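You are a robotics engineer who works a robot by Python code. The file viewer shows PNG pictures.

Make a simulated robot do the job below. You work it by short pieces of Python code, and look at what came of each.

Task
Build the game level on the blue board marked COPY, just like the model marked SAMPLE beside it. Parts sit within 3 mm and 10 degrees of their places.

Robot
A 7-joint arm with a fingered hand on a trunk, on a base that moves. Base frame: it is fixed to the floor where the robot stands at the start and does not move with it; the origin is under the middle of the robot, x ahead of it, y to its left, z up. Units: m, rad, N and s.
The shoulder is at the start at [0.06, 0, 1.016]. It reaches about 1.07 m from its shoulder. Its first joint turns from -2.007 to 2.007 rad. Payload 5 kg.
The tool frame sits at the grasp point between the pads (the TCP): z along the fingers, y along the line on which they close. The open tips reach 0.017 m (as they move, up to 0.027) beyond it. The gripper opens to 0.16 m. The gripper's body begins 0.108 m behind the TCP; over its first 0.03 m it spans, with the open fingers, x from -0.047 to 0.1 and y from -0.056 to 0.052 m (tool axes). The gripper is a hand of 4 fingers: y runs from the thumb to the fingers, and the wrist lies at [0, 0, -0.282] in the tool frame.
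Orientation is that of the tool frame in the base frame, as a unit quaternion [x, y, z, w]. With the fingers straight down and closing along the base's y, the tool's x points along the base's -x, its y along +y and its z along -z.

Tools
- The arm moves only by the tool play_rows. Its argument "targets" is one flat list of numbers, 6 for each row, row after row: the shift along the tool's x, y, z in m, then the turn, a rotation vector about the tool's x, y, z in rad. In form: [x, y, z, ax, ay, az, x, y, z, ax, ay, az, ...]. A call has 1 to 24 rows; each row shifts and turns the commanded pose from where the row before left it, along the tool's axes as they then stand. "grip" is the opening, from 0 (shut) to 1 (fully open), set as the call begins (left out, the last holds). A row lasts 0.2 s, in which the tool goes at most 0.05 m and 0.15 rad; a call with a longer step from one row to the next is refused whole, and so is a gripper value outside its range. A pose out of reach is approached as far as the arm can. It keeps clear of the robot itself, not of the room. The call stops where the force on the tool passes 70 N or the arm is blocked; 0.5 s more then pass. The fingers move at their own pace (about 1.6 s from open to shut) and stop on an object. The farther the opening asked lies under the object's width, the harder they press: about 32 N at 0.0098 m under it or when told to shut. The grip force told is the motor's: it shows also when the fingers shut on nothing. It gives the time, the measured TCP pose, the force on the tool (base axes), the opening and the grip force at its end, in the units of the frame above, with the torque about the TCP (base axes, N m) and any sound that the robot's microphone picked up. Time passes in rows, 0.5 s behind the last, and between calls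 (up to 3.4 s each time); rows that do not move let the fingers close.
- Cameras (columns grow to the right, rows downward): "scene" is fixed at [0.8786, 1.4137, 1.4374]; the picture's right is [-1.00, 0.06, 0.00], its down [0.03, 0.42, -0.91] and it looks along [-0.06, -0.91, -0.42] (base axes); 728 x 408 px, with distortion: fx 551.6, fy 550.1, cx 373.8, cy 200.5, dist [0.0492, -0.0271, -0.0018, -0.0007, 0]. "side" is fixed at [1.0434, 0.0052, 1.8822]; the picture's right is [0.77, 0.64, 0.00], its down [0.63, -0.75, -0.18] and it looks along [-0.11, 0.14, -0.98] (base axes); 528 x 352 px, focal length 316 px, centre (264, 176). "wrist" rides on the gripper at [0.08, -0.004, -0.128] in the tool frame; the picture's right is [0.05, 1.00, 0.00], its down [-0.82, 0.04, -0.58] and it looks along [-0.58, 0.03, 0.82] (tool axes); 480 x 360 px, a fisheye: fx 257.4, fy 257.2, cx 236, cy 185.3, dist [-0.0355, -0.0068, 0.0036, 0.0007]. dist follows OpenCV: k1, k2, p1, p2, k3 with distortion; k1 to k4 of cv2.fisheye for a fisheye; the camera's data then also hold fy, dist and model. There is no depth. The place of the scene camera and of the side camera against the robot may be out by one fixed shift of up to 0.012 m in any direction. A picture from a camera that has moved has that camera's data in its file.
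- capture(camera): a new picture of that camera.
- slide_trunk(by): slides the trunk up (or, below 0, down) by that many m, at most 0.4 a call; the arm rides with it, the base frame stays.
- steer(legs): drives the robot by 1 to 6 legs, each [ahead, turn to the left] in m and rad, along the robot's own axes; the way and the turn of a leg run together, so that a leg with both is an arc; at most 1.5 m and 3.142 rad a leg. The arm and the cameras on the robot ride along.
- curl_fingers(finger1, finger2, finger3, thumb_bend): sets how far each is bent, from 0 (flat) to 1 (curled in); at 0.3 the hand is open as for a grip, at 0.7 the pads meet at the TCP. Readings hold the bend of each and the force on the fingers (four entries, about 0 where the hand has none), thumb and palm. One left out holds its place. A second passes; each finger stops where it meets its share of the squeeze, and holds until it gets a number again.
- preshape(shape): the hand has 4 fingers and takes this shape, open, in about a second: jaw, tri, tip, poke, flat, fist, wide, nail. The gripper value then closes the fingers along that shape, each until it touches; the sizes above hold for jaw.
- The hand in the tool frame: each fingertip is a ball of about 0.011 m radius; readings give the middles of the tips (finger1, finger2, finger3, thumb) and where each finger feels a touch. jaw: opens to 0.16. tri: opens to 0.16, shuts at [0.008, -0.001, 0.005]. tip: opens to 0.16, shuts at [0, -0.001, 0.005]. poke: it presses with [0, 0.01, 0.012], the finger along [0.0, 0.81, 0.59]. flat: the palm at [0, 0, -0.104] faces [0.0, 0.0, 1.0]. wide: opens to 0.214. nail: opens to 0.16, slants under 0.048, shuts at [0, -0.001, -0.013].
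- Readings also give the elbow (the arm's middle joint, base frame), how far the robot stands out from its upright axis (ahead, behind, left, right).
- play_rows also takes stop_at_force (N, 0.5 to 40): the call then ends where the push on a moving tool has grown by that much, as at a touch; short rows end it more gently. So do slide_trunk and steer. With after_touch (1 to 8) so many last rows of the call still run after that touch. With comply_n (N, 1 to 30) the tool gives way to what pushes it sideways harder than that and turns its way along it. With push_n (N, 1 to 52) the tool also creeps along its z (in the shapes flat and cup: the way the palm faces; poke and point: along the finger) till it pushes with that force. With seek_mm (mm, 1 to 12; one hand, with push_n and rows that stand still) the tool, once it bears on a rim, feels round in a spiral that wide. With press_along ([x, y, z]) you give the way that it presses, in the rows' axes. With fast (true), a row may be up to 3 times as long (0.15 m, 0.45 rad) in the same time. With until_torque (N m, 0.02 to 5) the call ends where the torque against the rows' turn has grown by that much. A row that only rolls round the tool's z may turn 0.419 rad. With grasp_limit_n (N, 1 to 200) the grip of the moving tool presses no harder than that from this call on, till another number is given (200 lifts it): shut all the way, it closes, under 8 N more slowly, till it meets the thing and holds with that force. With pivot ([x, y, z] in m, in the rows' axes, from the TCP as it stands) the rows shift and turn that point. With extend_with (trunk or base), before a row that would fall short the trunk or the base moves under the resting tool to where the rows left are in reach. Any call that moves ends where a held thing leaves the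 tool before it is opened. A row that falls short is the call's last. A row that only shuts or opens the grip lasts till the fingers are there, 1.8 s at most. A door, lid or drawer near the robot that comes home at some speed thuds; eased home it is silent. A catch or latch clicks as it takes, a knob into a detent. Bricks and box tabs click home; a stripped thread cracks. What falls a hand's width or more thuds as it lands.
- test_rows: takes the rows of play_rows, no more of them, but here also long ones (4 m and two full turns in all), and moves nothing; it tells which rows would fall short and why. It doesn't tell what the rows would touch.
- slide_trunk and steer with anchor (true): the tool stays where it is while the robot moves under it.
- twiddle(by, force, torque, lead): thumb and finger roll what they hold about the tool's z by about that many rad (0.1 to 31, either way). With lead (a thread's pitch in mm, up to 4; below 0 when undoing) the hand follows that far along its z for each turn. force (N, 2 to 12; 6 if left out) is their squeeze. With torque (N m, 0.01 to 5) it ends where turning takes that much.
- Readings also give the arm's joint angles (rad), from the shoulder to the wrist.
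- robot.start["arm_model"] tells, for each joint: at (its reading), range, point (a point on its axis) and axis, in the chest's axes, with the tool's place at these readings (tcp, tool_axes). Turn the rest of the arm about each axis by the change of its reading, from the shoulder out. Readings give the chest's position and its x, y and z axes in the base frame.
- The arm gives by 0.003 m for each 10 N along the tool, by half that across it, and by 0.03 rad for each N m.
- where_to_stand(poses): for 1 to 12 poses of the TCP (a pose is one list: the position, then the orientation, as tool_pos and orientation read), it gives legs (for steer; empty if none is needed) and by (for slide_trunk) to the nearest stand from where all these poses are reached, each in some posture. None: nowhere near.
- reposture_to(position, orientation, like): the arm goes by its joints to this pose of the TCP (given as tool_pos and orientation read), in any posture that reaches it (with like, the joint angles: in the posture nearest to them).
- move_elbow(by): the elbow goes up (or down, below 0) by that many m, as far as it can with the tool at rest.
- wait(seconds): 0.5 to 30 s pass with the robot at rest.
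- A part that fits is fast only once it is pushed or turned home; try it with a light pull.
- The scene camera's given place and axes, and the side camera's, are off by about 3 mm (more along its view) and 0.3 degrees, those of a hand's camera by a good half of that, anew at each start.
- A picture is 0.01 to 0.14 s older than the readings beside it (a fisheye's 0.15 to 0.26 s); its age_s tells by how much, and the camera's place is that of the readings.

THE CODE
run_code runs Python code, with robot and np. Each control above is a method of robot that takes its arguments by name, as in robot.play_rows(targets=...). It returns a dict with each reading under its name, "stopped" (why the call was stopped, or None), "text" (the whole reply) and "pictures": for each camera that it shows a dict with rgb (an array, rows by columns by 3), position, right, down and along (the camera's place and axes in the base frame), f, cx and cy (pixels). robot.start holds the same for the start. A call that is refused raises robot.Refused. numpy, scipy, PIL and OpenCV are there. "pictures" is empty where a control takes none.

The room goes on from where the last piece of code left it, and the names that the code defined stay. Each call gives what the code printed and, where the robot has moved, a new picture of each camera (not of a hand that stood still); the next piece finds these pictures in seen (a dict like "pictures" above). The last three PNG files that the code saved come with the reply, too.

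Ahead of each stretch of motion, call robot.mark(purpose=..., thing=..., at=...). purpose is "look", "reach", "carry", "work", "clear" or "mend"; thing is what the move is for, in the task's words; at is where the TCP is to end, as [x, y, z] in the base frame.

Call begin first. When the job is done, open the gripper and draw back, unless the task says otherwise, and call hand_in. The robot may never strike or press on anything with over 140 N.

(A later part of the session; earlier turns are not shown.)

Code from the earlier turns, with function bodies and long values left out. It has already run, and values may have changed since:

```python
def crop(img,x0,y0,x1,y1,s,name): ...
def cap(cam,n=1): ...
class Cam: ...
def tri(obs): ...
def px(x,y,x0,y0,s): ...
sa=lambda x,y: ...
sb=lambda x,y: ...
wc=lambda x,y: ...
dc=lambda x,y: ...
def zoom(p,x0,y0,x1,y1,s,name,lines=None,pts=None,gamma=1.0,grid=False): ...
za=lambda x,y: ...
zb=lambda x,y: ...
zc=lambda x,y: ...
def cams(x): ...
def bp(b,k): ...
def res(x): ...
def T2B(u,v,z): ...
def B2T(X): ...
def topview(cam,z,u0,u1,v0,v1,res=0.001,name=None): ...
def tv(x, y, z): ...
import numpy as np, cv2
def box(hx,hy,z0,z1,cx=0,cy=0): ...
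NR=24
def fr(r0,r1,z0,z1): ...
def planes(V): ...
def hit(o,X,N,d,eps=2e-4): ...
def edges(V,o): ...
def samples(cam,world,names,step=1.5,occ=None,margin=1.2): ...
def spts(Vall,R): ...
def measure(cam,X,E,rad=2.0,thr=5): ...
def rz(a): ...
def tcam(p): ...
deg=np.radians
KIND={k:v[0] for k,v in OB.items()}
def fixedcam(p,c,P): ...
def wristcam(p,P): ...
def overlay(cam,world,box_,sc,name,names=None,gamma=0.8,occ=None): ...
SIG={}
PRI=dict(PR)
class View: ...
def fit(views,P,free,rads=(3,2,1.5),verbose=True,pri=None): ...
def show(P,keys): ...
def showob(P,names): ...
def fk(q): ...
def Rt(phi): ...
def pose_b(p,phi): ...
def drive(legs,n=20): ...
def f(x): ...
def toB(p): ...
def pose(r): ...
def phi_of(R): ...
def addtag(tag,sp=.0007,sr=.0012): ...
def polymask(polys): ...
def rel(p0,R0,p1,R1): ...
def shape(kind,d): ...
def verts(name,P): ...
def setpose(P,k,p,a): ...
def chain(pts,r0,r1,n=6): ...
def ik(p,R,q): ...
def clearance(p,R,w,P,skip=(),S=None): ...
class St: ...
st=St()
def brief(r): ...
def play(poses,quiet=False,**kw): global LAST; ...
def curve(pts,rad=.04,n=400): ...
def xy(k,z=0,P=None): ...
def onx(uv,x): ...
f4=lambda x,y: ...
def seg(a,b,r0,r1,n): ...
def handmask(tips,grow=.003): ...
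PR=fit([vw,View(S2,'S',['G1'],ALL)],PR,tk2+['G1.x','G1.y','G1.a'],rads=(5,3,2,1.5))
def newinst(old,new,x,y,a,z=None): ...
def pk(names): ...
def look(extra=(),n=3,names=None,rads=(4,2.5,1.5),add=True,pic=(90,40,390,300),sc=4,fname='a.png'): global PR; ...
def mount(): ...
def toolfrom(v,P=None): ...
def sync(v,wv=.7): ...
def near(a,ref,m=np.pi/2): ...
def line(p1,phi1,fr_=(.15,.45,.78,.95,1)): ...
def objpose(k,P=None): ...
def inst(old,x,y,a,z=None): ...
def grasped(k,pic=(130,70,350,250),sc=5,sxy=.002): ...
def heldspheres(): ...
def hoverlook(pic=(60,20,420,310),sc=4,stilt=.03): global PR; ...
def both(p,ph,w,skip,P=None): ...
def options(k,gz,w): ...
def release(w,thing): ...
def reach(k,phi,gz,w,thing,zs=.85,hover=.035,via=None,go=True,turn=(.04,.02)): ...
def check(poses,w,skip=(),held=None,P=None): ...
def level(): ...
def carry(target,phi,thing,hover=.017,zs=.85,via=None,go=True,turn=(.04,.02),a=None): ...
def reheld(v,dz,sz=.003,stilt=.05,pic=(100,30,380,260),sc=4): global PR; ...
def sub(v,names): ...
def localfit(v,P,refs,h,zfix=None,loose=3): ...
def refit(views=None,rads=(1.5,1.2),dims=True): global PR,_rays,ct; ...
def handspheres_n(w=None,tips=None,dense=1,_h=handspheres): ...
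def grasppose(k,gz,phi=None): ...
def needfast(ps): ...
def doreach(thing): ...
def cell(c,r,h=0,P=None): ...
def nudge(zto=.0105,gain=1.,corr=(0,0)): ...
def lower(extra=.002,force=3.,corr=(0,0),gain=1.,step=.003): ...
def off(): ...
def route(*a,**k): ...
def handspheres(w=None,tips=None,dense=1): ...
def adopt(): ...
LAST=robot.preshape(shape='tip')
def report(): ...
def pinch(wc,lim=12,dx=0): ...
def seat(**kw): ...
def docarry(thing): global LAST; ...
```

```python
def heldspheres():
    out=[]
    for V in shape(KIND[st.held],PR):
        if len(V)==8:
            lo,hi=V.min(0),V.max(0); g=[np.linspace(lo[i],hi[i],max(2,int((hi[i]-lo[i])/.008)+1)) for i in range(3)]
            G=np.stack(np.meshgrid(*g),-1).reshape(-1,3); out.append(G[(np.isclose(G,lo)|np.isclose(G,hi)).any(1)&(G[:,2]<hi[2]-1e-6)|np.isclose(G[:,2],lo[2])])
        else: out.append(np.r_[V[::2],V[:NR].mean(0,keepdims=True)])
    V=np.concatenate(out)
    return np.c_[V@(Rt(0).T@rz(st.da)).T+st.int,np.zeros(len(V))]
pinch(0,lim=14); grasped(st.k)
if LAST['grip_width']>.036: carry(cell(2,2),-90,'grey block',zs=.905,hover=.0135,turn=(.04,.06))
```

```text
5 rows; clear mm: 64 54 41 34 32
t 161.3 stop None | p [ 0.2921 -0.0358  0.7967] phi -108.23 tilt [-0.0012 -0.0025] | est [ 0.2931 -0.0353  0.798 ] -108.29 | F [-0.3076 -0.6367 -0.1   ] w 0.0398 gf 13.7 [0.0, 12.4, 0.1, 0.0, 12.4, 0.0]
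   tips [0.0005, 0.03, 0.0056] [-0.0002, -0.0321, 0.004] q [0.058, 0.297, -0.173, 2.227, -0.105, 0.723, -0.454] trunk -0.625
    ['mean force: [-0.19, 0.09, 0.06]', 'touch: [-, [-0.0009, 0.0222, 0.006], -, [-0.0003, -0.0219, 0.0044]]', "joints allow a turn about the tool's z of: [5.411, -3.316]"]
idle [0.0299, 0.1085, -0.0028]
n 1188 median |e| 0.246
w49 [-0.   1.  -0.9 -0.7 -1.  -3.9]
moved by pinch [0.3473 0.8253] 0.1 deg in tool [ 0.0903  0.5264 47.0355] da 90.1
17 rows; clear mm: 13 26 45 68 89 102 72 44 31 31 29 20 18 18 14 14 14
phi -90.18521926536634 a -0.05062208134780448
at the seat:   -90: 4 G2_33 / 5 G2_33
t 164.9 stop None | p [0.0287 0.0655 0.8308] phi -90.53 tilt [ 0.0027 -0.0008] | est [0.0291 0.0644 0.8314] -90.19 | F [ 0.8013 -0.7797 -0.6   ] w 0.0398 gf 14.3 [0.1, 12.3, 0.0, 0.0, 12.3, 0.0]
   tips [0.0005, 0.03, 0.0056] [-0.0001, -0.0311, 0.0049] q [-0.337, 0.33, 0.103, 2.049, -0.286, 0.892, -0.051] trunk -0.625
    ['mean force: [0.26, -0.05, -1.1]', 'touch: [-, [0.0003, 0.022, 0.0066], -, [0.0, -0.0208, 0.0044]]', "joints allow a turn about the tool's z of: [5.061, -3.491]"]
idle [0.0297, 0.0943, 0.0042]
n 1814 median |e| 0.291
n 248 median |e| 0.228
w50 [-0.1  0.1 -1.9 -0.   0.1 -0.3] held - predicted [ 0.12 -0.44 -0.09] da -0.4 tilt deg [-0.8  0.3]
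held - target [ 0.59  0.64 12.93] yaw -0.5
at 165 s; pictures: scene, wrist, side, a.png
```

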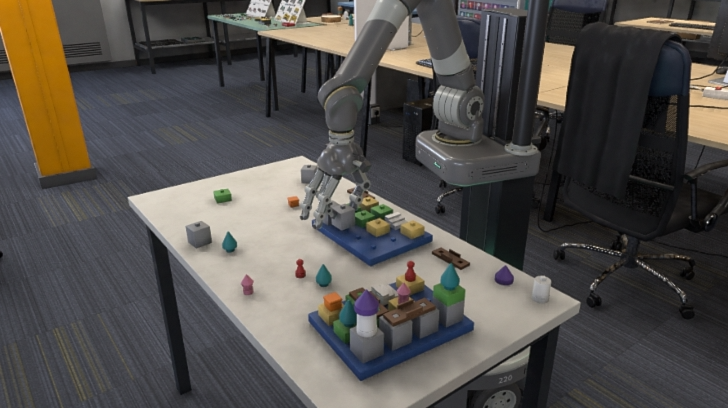

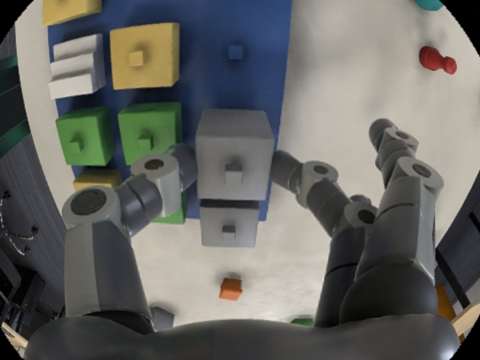

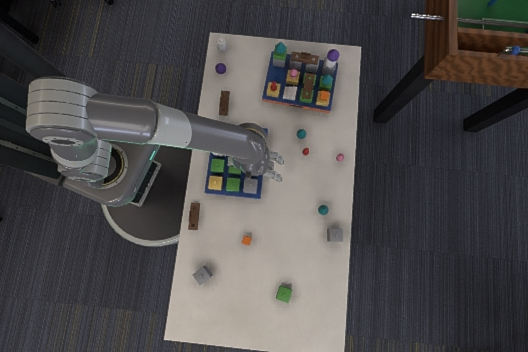

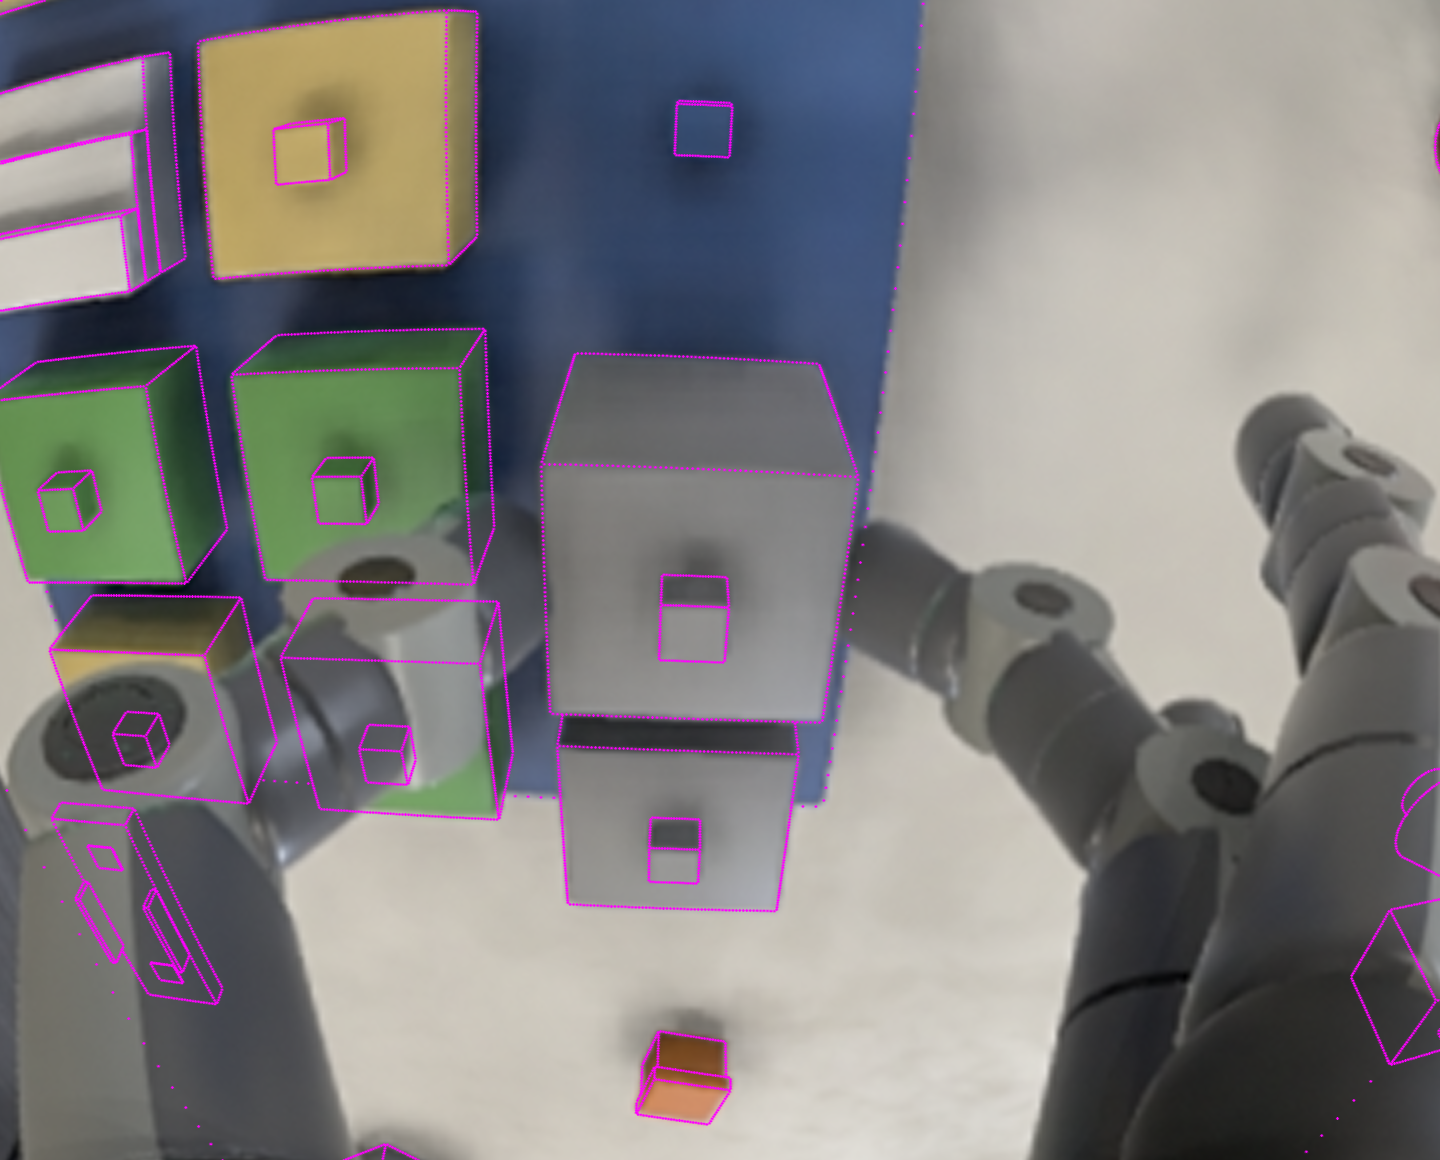

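```python
lower()
```

```text
t 167.1 stop stopped in row 5: the force on the tool changed by as much as was asked; the commanded pose now lies on the row's line, as far along as the tool got | p [0.029  0.0641 0.8188] phi -90.53 tilt [ 0.0027 -0.0008] | est [0.029  0.0641 0.8188] -90.53 | F [ 0.6067 -0.8899  1.5   ] w 0.0398 gf 13.4 [0.0, 12.9, 0.1, 0.0, 13.0, 0.0]
   tips [0.0005, 0.03, 0.0056] [-0.0001, -0.0311, 0.0049] q [-0.34, 0.349, 0.103, 2.061, -0.279, 0.852, -0.033] trunk -0.625
    ['touch: [-, [-0.0004, 0.0217, 0.0066], -, [-0.0004, -0.0226, 0.0047]]', "joints allow a turn about the tool's z of: [5.061, -3.491]", "stopped in row 5: the force on the tool changed by as much as was asked; the commanded pose now lies on the row's line, as far along as the tool got"]
n 1839 median |e| 0.31
n 243 median |e| 0.231
w51 [-0.2 -0.4  0.1  0.9  1.4 -0. ] held - predicted [ 0.13 -0.19  0.09] da -0.3 tilt deg [-0.4  0.2]
held - target [-0.08 -0.38  0.02] yaw -0.4
at 167 s; pictures: scene, wrist, side, a.png
```

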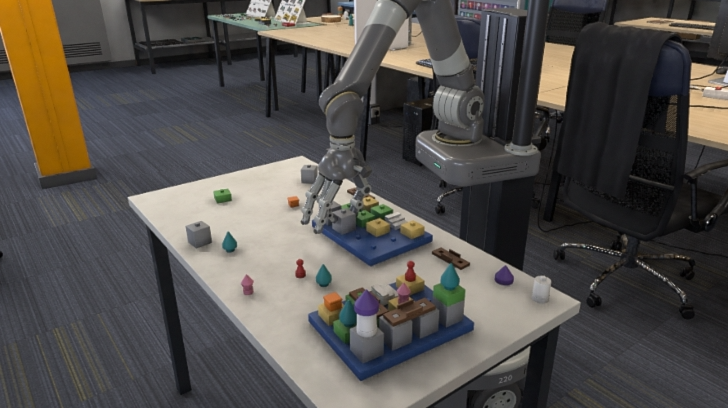

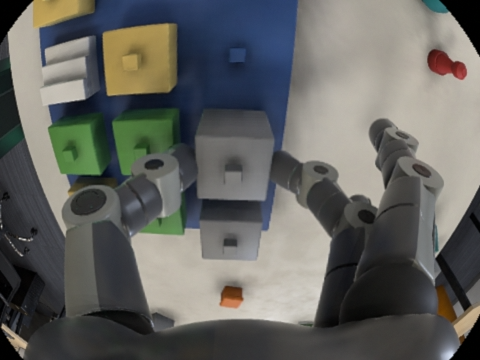

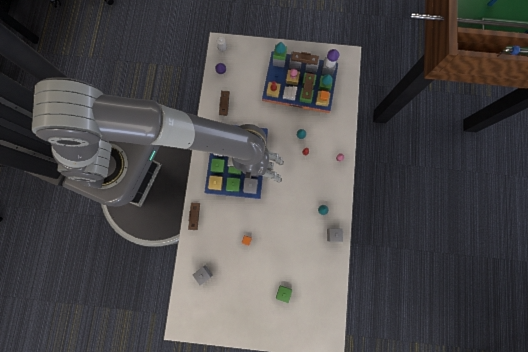

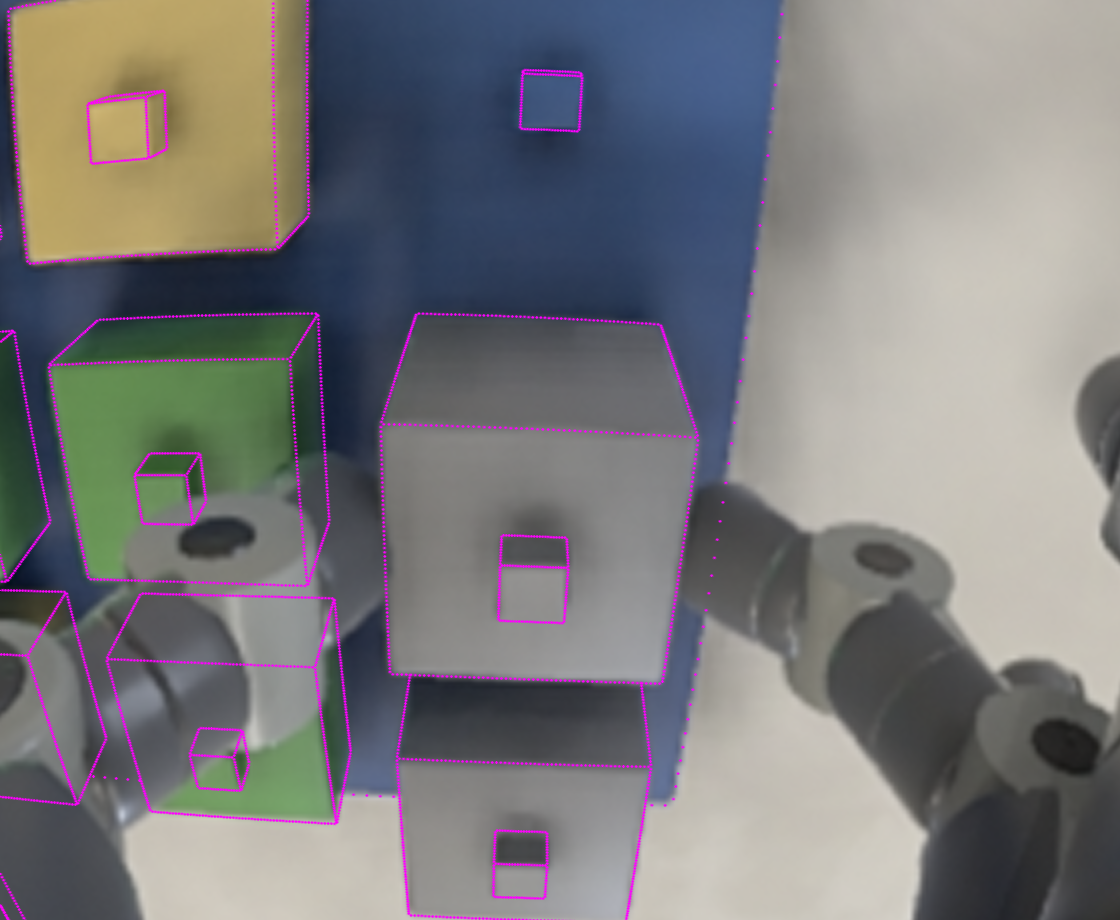

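```python
release(.058,'grey block')
reach('S3',-136,.043,.058,'grey block',zs=.878,hover=.04,turn=(.08,.03))
```

```text
t 168.6 stop None | p [0.029  0.0642 0.8185] phi -90.53 tilt [ 0.0027 -0.0008] | est [0.029  0.0639 0.8185] -90.45 | F [0.6123 0.5523 0.1   ] w 0.0578 gf 0.0 [0.0, 0.0, 0.1, 0.1, 0.1, 0.1]
   tips [0.0002, 0.0389, 0.0057] [0.0003, -0.0417, 0.0037] q [-0.34, 0.351, 0.103, 2.061, -0.279, 0.853, -0.033] trunk -0.625
    ['mean force: [-0.2, -0.05, 0.66]', "joints allow a turn about the tool's z of: [5.061, -3.491]"]
idle [0.0299, 0.1241, -0.0132]
18 rows; clear mm: 6:S2_48 8:S2_48 21 35 34 36 55 85 91 92 82 64 58 48 35 28 28 28
phi -136.5287357829341
t 172.3 stop None | p [ 0.409  -0.0598  0.8382] phi -136.42 tilt [ 0.0002 -0.002 ] | est [ 0.409  -0.0598  0.8382] -136.42 | F [ 0.4693 -0.5566  0.2   ] w 0.0582 gf 0.1 [0.1, 0.1, 0.0, 0.1, 0.1, 0.0]
   tips [0.0002, 0.0389, 0.0057] [0.0003, -0.0417, 0.0037] q [0.227, 0.318, -0.274, 2.054, -0.122, 0.909, -0.298] trunk -0.625
    ['mean force: [-0.1, 0.2, -0.32]', "joints allow a turn about the tool's z of: [5.236, -2.967]"]
n 576 median |e| 0.204
w52 [-1.3 -0.6  0.9 -1.   0.4 -0.5]
shift [-1.1273  0.6693] -0.1
at 172 s; pictures: scene, wrist, side, a.png
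```

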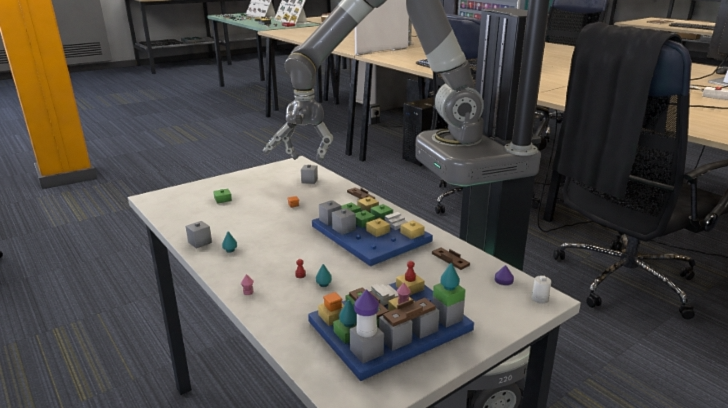

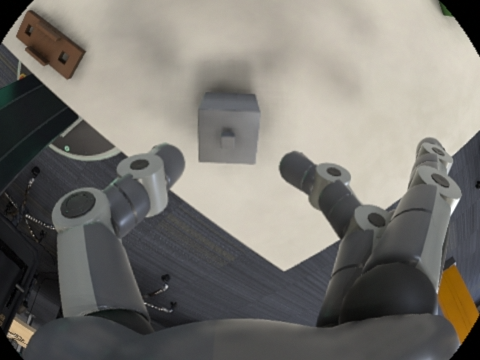

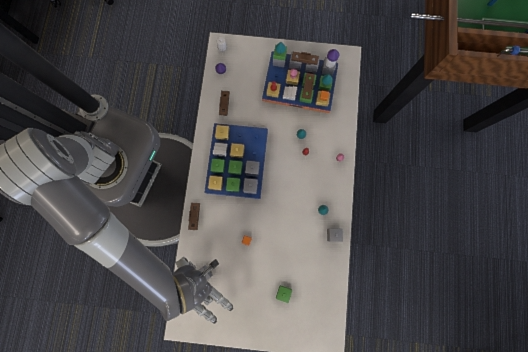

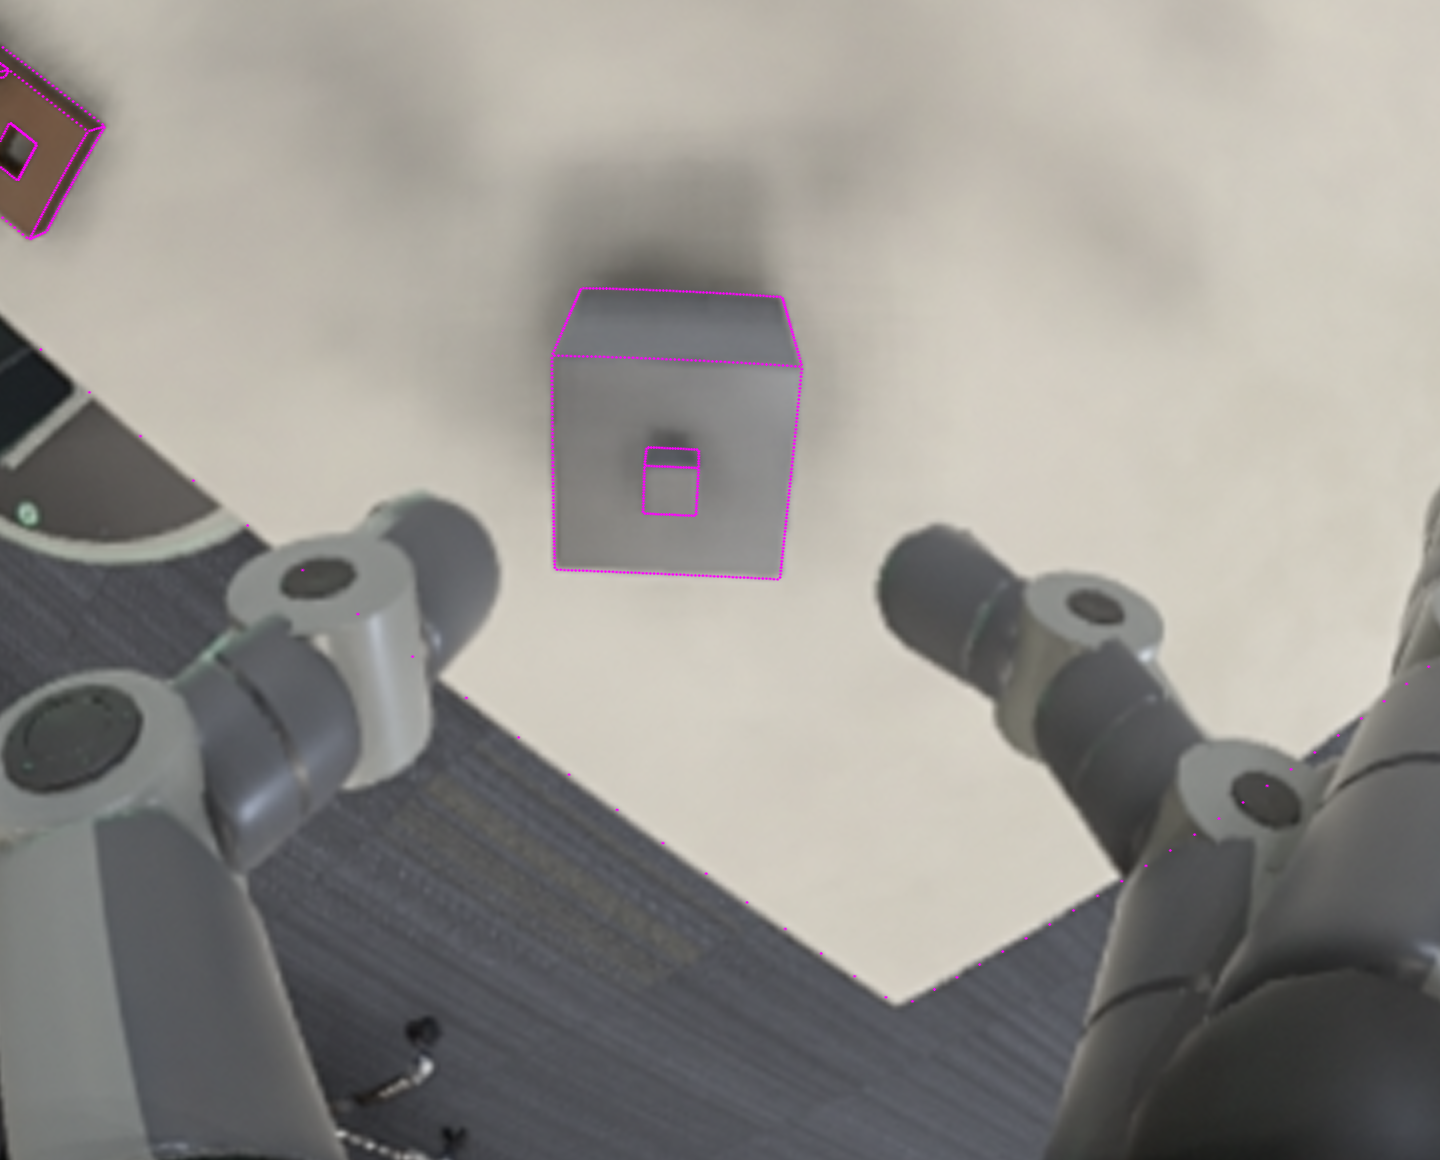

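```python
pinch(0,lim=14); grasped(st.k)
if LAST['grip_width']>.036: carry(cell(1,2),-90,'grey block',zs=.905,hover=.0135,turn=(.04,.08))
```

```text
5 rows; clear mm: 125 118 113 109 108
t 175.1 stop None | p [ 0.4051 -0.0623  0.7969] phi -136.42 tilt [ 0.0002 -0.002 ] | est [ 0.4065 -0.0631  0.798 ] -136.67 | F [-0.196  -0.4707  1.    ] w 0.0403 gf 14.0 [0.0, 12.4, 0.1, 0.0, 12.4, 0.0]
   tips [0.0005, 0.0287, 0.0058] [0.0002, -0.0319, 0.0038] q [0.244, 0.387, -0.255, 2.091, -0.054, 0.785, -0.29] trunk -0.625
    ['mean force: [-0.06, -0.12, -0.05]', 'touch: [-, [0.0, 0.0218, 0.0053], -, [-0.0003, -0.0224, 0.0045]]', "joints allow a turn about the tool's z of: [5.236, -3.491]"]
idle [0.0297, 0.1131, -0.0052]
n 476 median |e| 0.215
w53 [-0.5 -0.  -0.2  0.5 -0.1 -0.1]
moved by pinch [-0.1723 -0.1462] 0.5 deg in tool [ 0.3574 -0.2857 47.4945] da 180.3
21 rows; clear mm: 113 120 127 135 138 115 102 101 97 64 40 32 31 31 28 20 18 18 14 14 14
phi -90.35679372994593 a 89.9493779186522
at the seat:   -90: 4 Y1_23 / 5 Y1_23
t 179.5 stop None | p [-0.0327  0.0671  0.8312] phi -90.79 tilt [0.0018 0.0009] | est [-0.0325  0.0655  0.8319] -90.36 | F [-0.5022 -0.7469 -1.    ] w 0.0398 gf 14.5 [0.0, 12.0, 0.0, 0.0, 12.0, 0.0]
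   tips [0.0005, 0.0287, 0.0058] [0.0002, -0.0319, 0.0038] q [-0.398, 0.354, 0.183, 2.014, -0.332, 0.906, 0.112] trunk -0.625
    ['mean force: [-0.36, 0.41, -0.68]', 'touch: [-, [-0.0005, 0.0221, 0.0061], -, [0.0002, -0.0229, 0.0036]]', "joints allow a turn about the tool's z of: [5.061, -3.491]"]
idle [0.0301, 0.0941, 0.0051]
n 1853 median |e| 0.279
n 241 median |e| 0.203
w54 [ 0.5 -0.9 -0.3 -0.4  0.5 -0.7] held - predicted [-0.09 -0.16  0.48] da -0.4 tilt deg [-0.4  0.1]
held - target [ 0.48  0.53 13.73] yaw -0.8
at 180 s; pictures: scene, wrist, side, a.png
```

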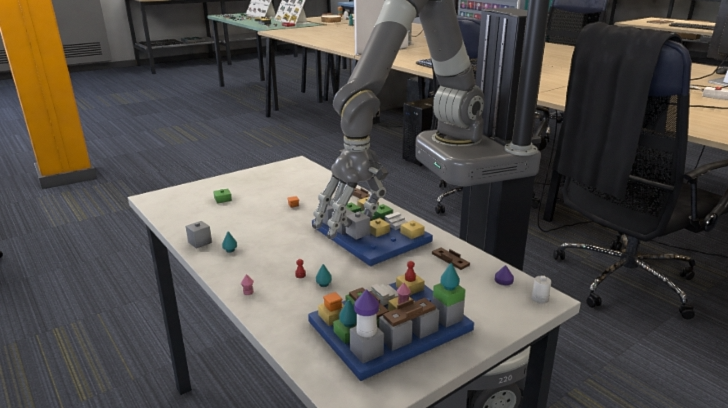

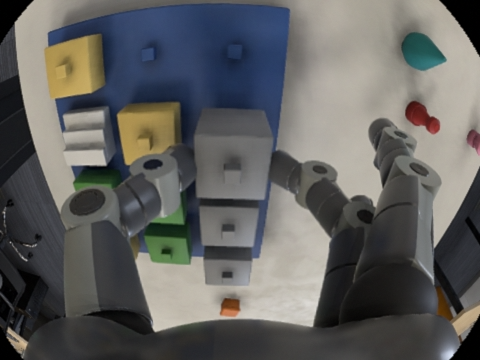

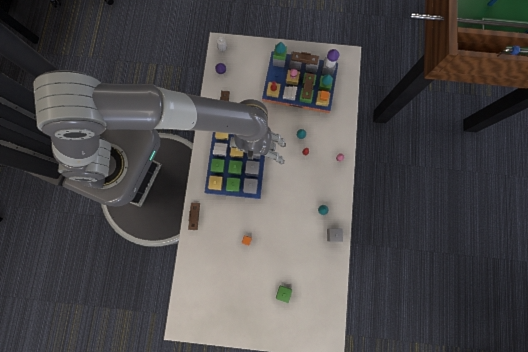

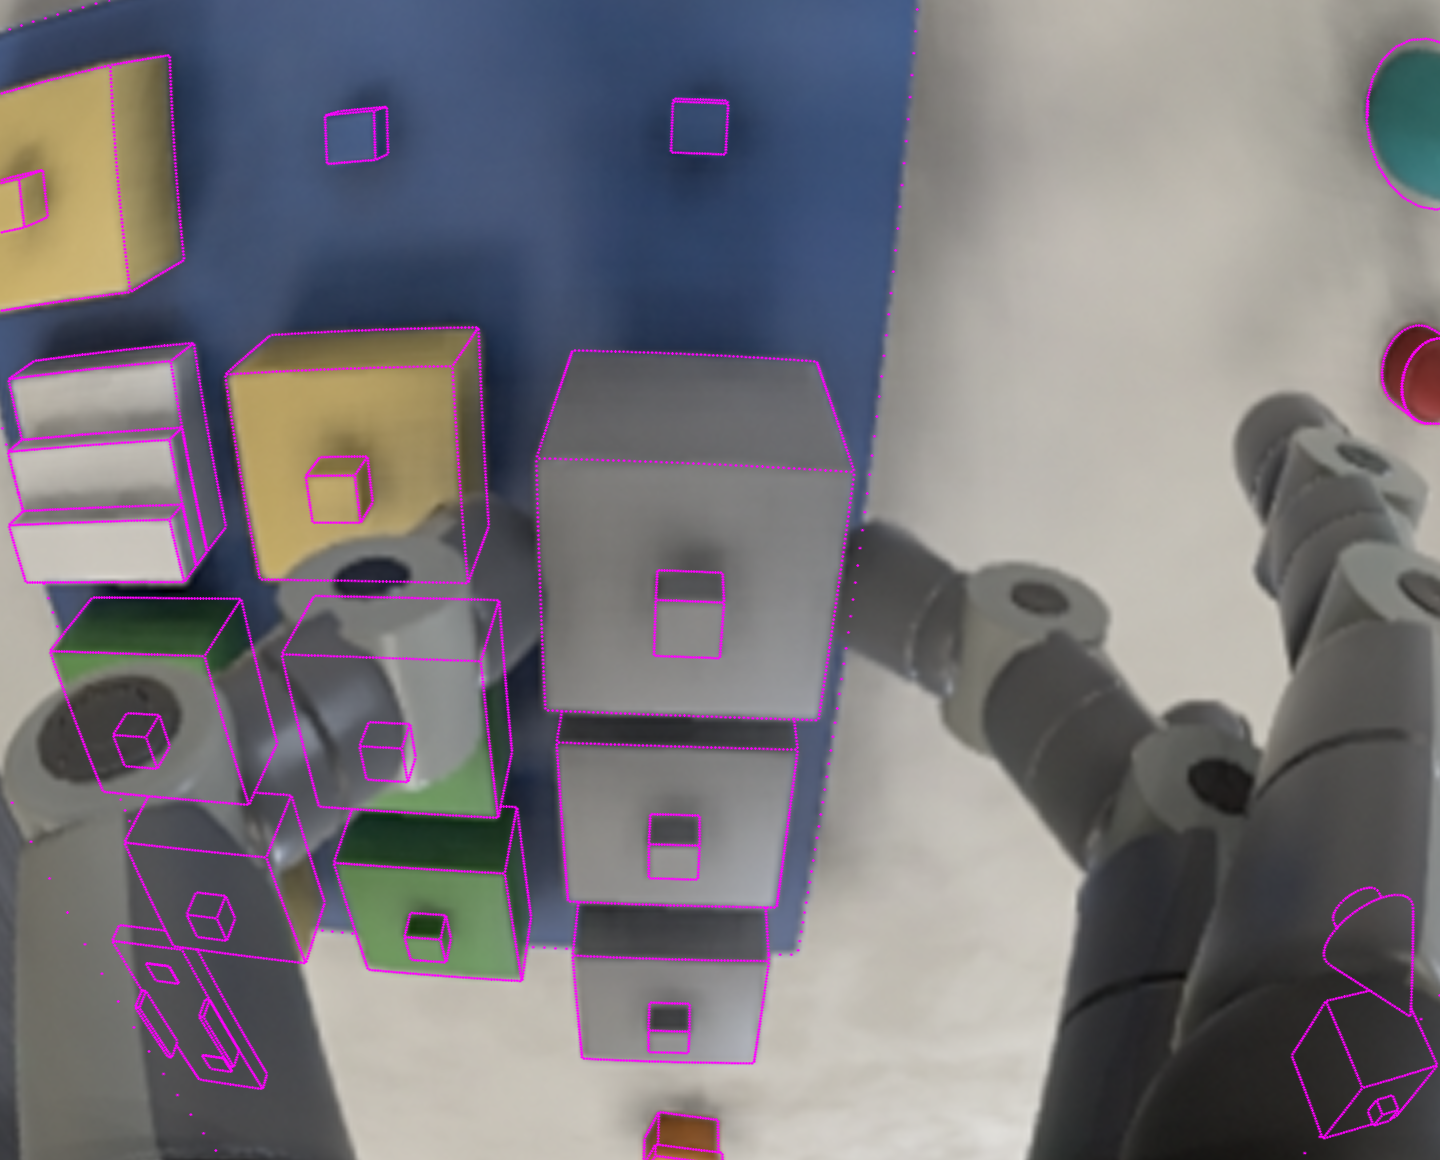

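```python
lower(gain=.8)
def test(ps):
    rows=[]; p,R=st.p,st.R
    for q,ph in ps[:24]: R1=Rt(ph); rows+=rel(p,R,np.array(q),R1); p,R=np.array(q),R1
    print(robot.test_rows(targets=rows)['text'][:500])
reach('S4',-84,.036,.058,'grey block',zs=.868,hover=.04,go=False); test(st.ps)
for z in (.79,.83,.86): print(z,ik(xy('S4',z),Rt(deg(-84)),LAST['joint angles']))
```

```text
t 182.0 stop stopped in row 6: the force on the tool changed by as much as was asked; the commanded pose now lies on the row's line, as far along as the tool got | p [-0.032   0.066   0.8178] phi -90.79 tilt [0.0045 0.0001] | est [-0.032   0.066   0.8178] -90.79 | F [ 0.6653 -0.0858  2.    ] w 0.0399 gf 13.3 [0.1, 12.6, 0.0, 0.1, 12.9, 0.0]
   tips [0.0005, 0.0287, 0.0058] [0.0002, -0.0319, 0.0038] q [-0.403, 0.377, 0.18, 2.025, -0.328, 0.866, 0.133] trunk -0.625
    ['touch: [-, [0.0006, 0.0219, 0.0063], -, [0.0002, -0.0222, 0.0044]]', "joints allow a turn about the tool's z of: [4.887, -3.665]", "stopped in row 6: the force on the tool changed by as much as was asked; the commanded pose now lies on the row's line, as far along as the tool got"]
n 1854 median |e| 0.295
n 257 median |e| 0.216
w55 [ 0.7  0.5 -1.4 -1.   0.7  0.5] held - predicted [-0.06 -0.06  0.73] da -0.1 tilt deg [-0.2  0.1]
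held - target [ 0.01  0.07 -0.28] yaw -0.5
17 rows; clear mm: 6:Y1_23 10:S3_51 21 26 23 34 56 71 48 43 51 46 41 29 22 22 22
phi -84.2403537606022
every row is in reach
fingertips at the last pose, as now bent (base frame): [[1.291, 0.234, 0.828], [1.26, 0.17, 0.826], [1.331, 0.19, 0.829], [1.213, 0.131, 0.828]]
0.79 (array([-0.1199,  1.2736,  0.    ,  0.447 , -0.5202,  1.7059, -0.8016]), np.float64(4.2284931254629376e-10))
0.83 (array([-0.1199,  1.2744,  0.    ,  0.344 , -0.5832,  1.8444, -0.8647]), np.float64(1.4095794243799127e-10))
0.86 (array([-0.1202,  1.3151, -0.0024,  0.1881, -0.6633,  2.0075, -0.9475]), np.float64(0.0022118595949172856))
at 182 s; pictures: scene, wrist, side, a.png
```

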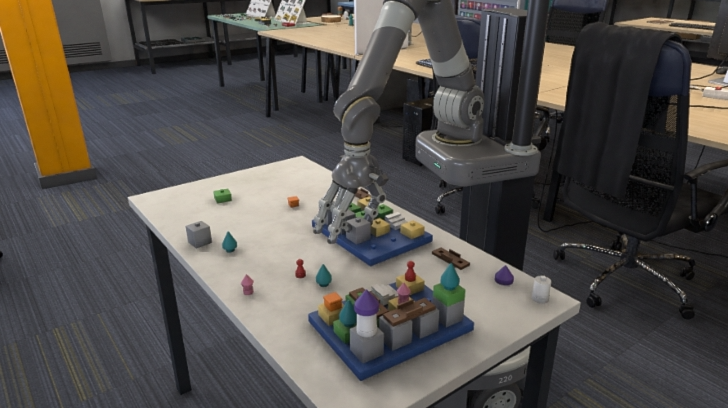

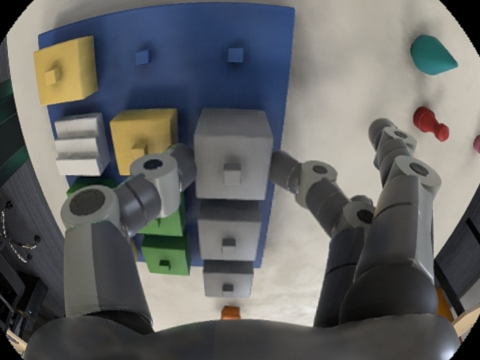

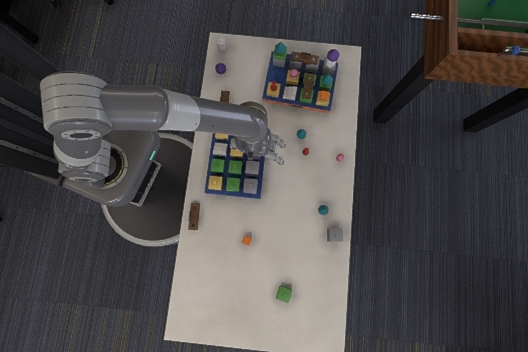

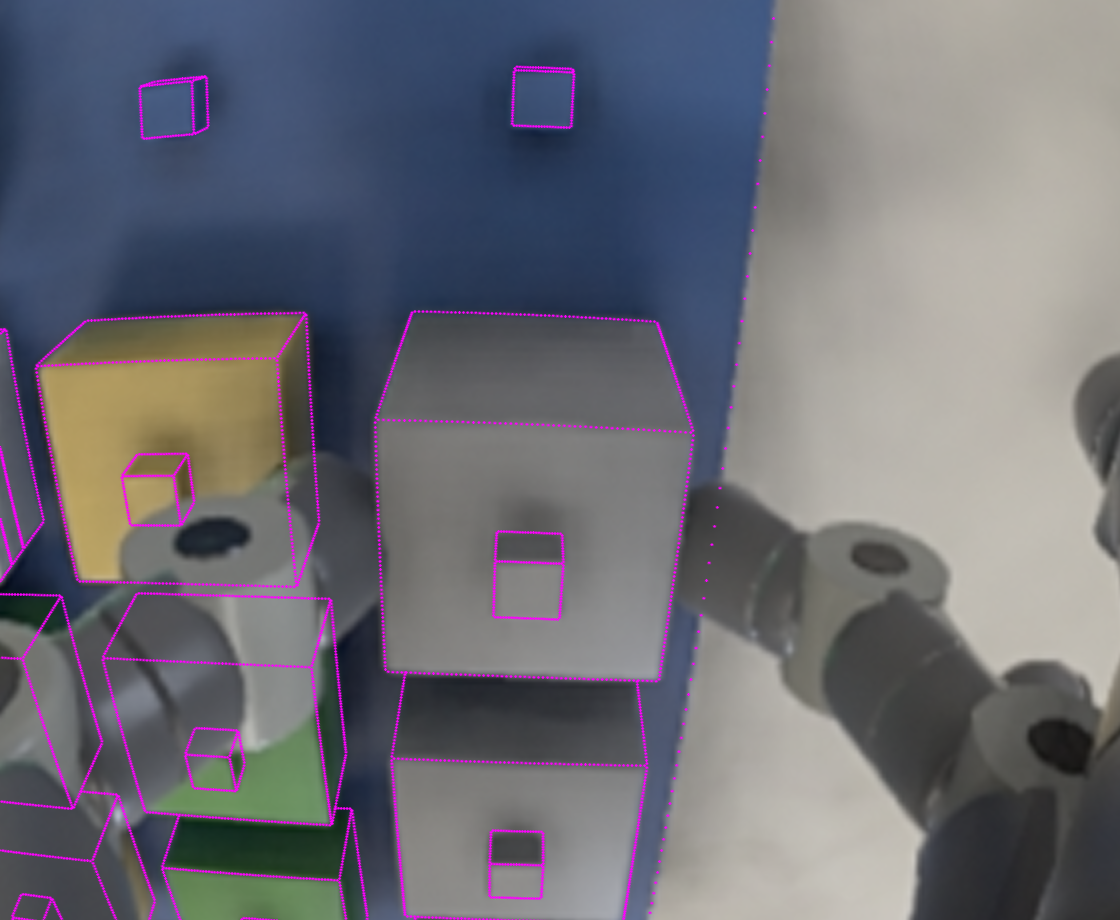

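```python
release(.058,'grey block')
reach('S4',-84,.038,.058,'grey block',zs=.866,hover=.04)
```

```text
t 183.4 stop None | p [-0.0334  0.0671  0.8195] phi -90.79 tilt [0.0018 0.0009] | est [-0.0321  0.0654  0.8177] -90.68 | F [ 0.4121 -1.0001  0.2   ] w 0.0577 gf 0.1 [0.1, 0.0, 0.0, 0.0, 0.0, 0.0]
   tips [0.0001, 0.0393, 0.0063] [0.0004, -0.0419, 0.0037] q [-0.403, 0.379, 0.182, 2.021, -0.328, 0.867, 0.133] trunk -0.625
    ['mean force: [0.04, -0.44, 0.33]', "joints allow a turn about the tool's z of: [4.887, -3.665]"]
idle [0.03, 0.1228, -0.0133]
17 rows; clear mm: 6:Y1_23 10:S3_52 20 25 21 32 55 69 47 41 48 45 42 31 23 23 23
phi -84.2403537606022
t 187.1 stop None | p [0.2269 0.3705 0.8352] phi -83.97 tilt [-0.0034 -0.0021] | est [0.2273 0.3714 0.8337] -84.24 | F [-0.143  -1.1088 -0.1   ] w 0.0578 gf 0.0 [0.0, 0.0, 0.1, 0.0, 0.0, 0.0]
   tips [0.0001, 0.0393, 0.0063] [0.0004, -0.0419, 0.0037] q [-0.117, 1.3, 0.031, 0.281, -0.642, 1.899, -0.888] trunk -0.625
    ['mean force: [0.16, -0.19, -0.09]', "joints allow a turn about the tool's z of: [3.84, -2.094]"]
n 346 median |e| 0.318
w56 [ 2.  -0.9  1.   0.1 -0.6 -1.3]
shift [ 1.9038 -0.1439] -0.2
at 187 s; pictures: scene, wrist, side, a.png
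```

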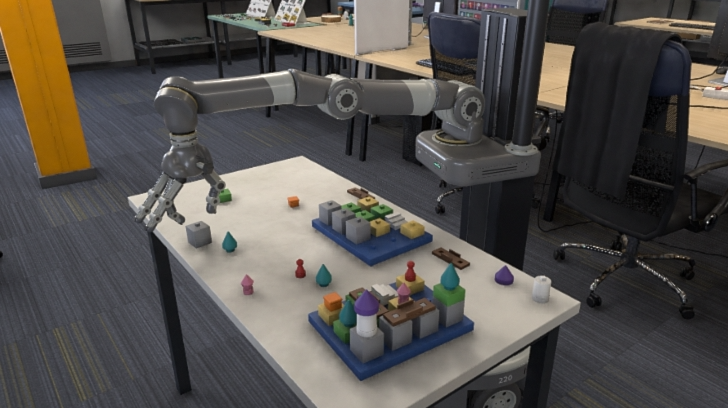

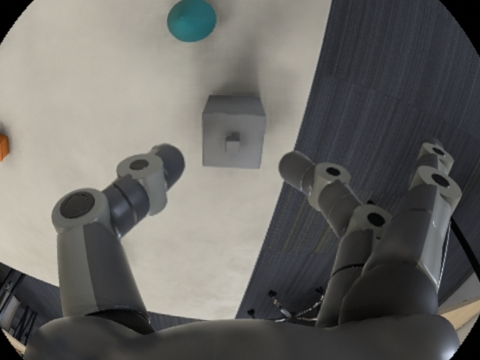

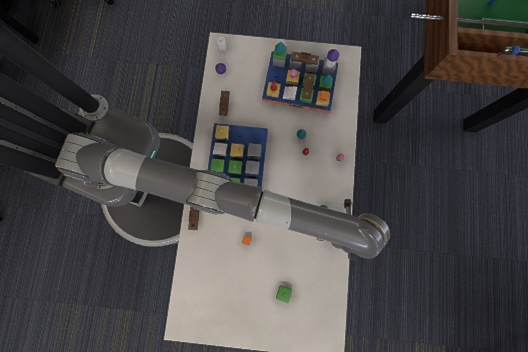

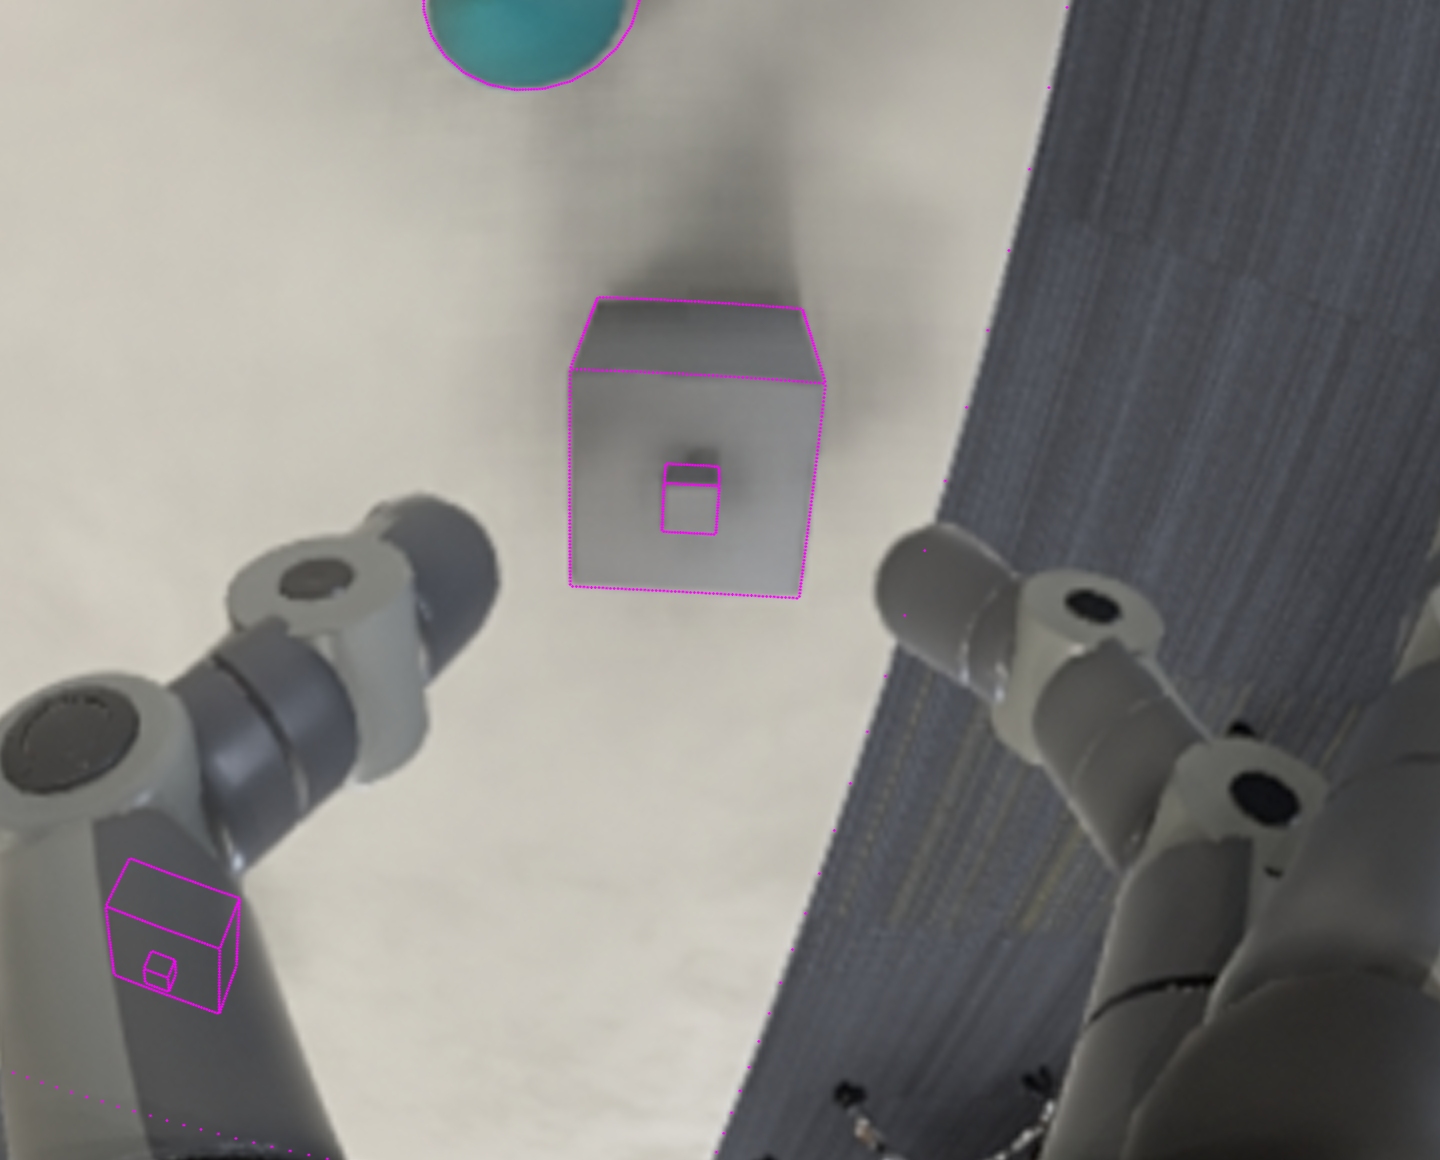

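```python
def carry(target,phi,thing,hover=.0135,zs=.85,via=None,go=True,turn=(.04,.02),a=None,lift=None):
    if KIND[st.held] in('tree','pink','red','roof') and a is None: a=deg(phi)+st.da
    elif a is None: a=near(PR['copy.a'],deg(phi)+st.da)
    ph=a-st.da; g=np.array(target)-Rt(ph)@st.int; st.target=(np.array(target),a)
    pts=[np.r_[st.p[:2],lift or zs]]+(via or [])+[np.r_[g[:2],max(zs,g[2]+hover+.025)],g+[0,0,hover]]
    ps=route(pts,ph,turn=turn,v0=.006,v1=.005); check(ps,LAST['grip_width'],skip=(st.held,),held=heldspheres()); st.ps=ps; st.g=g; print('phi',np.degrees(ph),'a',np.degrees(a))
    print('at the seat:',both(g,ph,LAST['grip_width']+.018,(st.held,'copy')))
    if go and st.worst>.0015: docarry(thing)
    elif go: print('NOT MOVED')
def both(p,ph,w,skip,P=None):
    P=P or PR; wc=max(w-.018,.01); S2=handspheres(tips=[(.03,.095,.005),(0,wc/2+.010,.006),(-.03,.095,.005),(0,-wc/2-.012,.004)])
    a=clearance(p,Rt(ph),w,P,skip); b=clearance(p,Rt(ph),w,P,skip,S=S2); return '%5.0f: %.0f %s / %.0f %s'%(np.degrees(ph),a[0]*1000,a[1],b[0]*1000,b[1])
pinch(0,lim=14); grasped(st.k)
if LAST['grip_width']>.036: carry(cell(0,2),-90,'grey block',zs=.9,lift=.825,via=[[.21,.29,.885]],turn=(.04,.08))
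```

```text
5 rows; clear mm: 75 70 64 63 62
t 190.0 stop None | p [0.2271 0.3729 0.7928] phi -84.33 tilt [-0.0034 -0.0021] | est [0.2293 0.3717 0.793 ] -84.47 | F [-0.1946 -0.1102  0.1   ] w 0.0404 gf 14.4 [0.0, 12.3, 0.0, 0.0, 12.2, 0.0]
   tips [-0.0003, 0.0282, 0.0058] [0.0, -0.033, 0.004] q [-0.108, 1.299, 0.056, 0.389, -0.599, 1.752, -0.805] trunk -0.625
    ['mean force: [-0.11, -0.22, 0.2]', 'touch: [-, [0.0005, 0.0215, 0.0059], -, [0.0, -0.023, 0.004]]', "joints allow a turn about the tool's z of: [3.84, -2.269]"]
idle [0.0296, 0.1131, -0.0061]
n 332 median |e| 0.297
w57 [ 2.1  0.9  0.8  1.  -0.1 -0.7]
moved by pinch [0.4547 1.2106] 0.1 deg in tool [ 1.0181 -1.0238 43.8856] da 90.1
20 rows; clear mm: 47 46 47 50 47 48 62 68 73 68 49 36 28 26 20 18 18 14 14 14
phi -90.10966174260017 a -0.05062208134780448
at the seat:   -90: 31 Y1_23 / 29 S3_52
t 194.1 stop None | p [-0.0978  0.0666  0.8259] phi -89.97 tilt [0.0007 0.0072] | est [-0.0978  0.0666  0.8259] -89.97 | F [ 1.0287  0.6339 -0.7   ] w 0.0403 gf 14.1 [0.0, 12.0, 0.0, 0.1, 12.1, 0.0]
   tips [-0.0003, 0.0282, 0.0058] [0.0, -0.033, 0.004] q [-0.511, 0.41, 0.204, 1.948, -0.354, 0.923, 0.237] trunk -0.625
    ['mean force: [-0.07, -0.07, -1.14]', 'touch: [-, [0.0001, 0.0209, 0.006], -, [0.0004, -0.0237, 0.0041]]', "joints allow a turn about the tool's z of: [4.887, -3.665]"]
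idle [0.0307, 0.0941, 0.005]
n 1622 median |e| 0.248
n 249 median |e| 0.221
w58 [ 0.5 -0.   0.9  0.7  1.9  1.3] held - predicted [-0.14 -0.09  0.59] da -0.0 tilt deg [-0.4  0.4]
held - target [-4.29  0.11 11.08] yaw 0.1
at 195 s; pictures: scene, wrist, side, a.png
```

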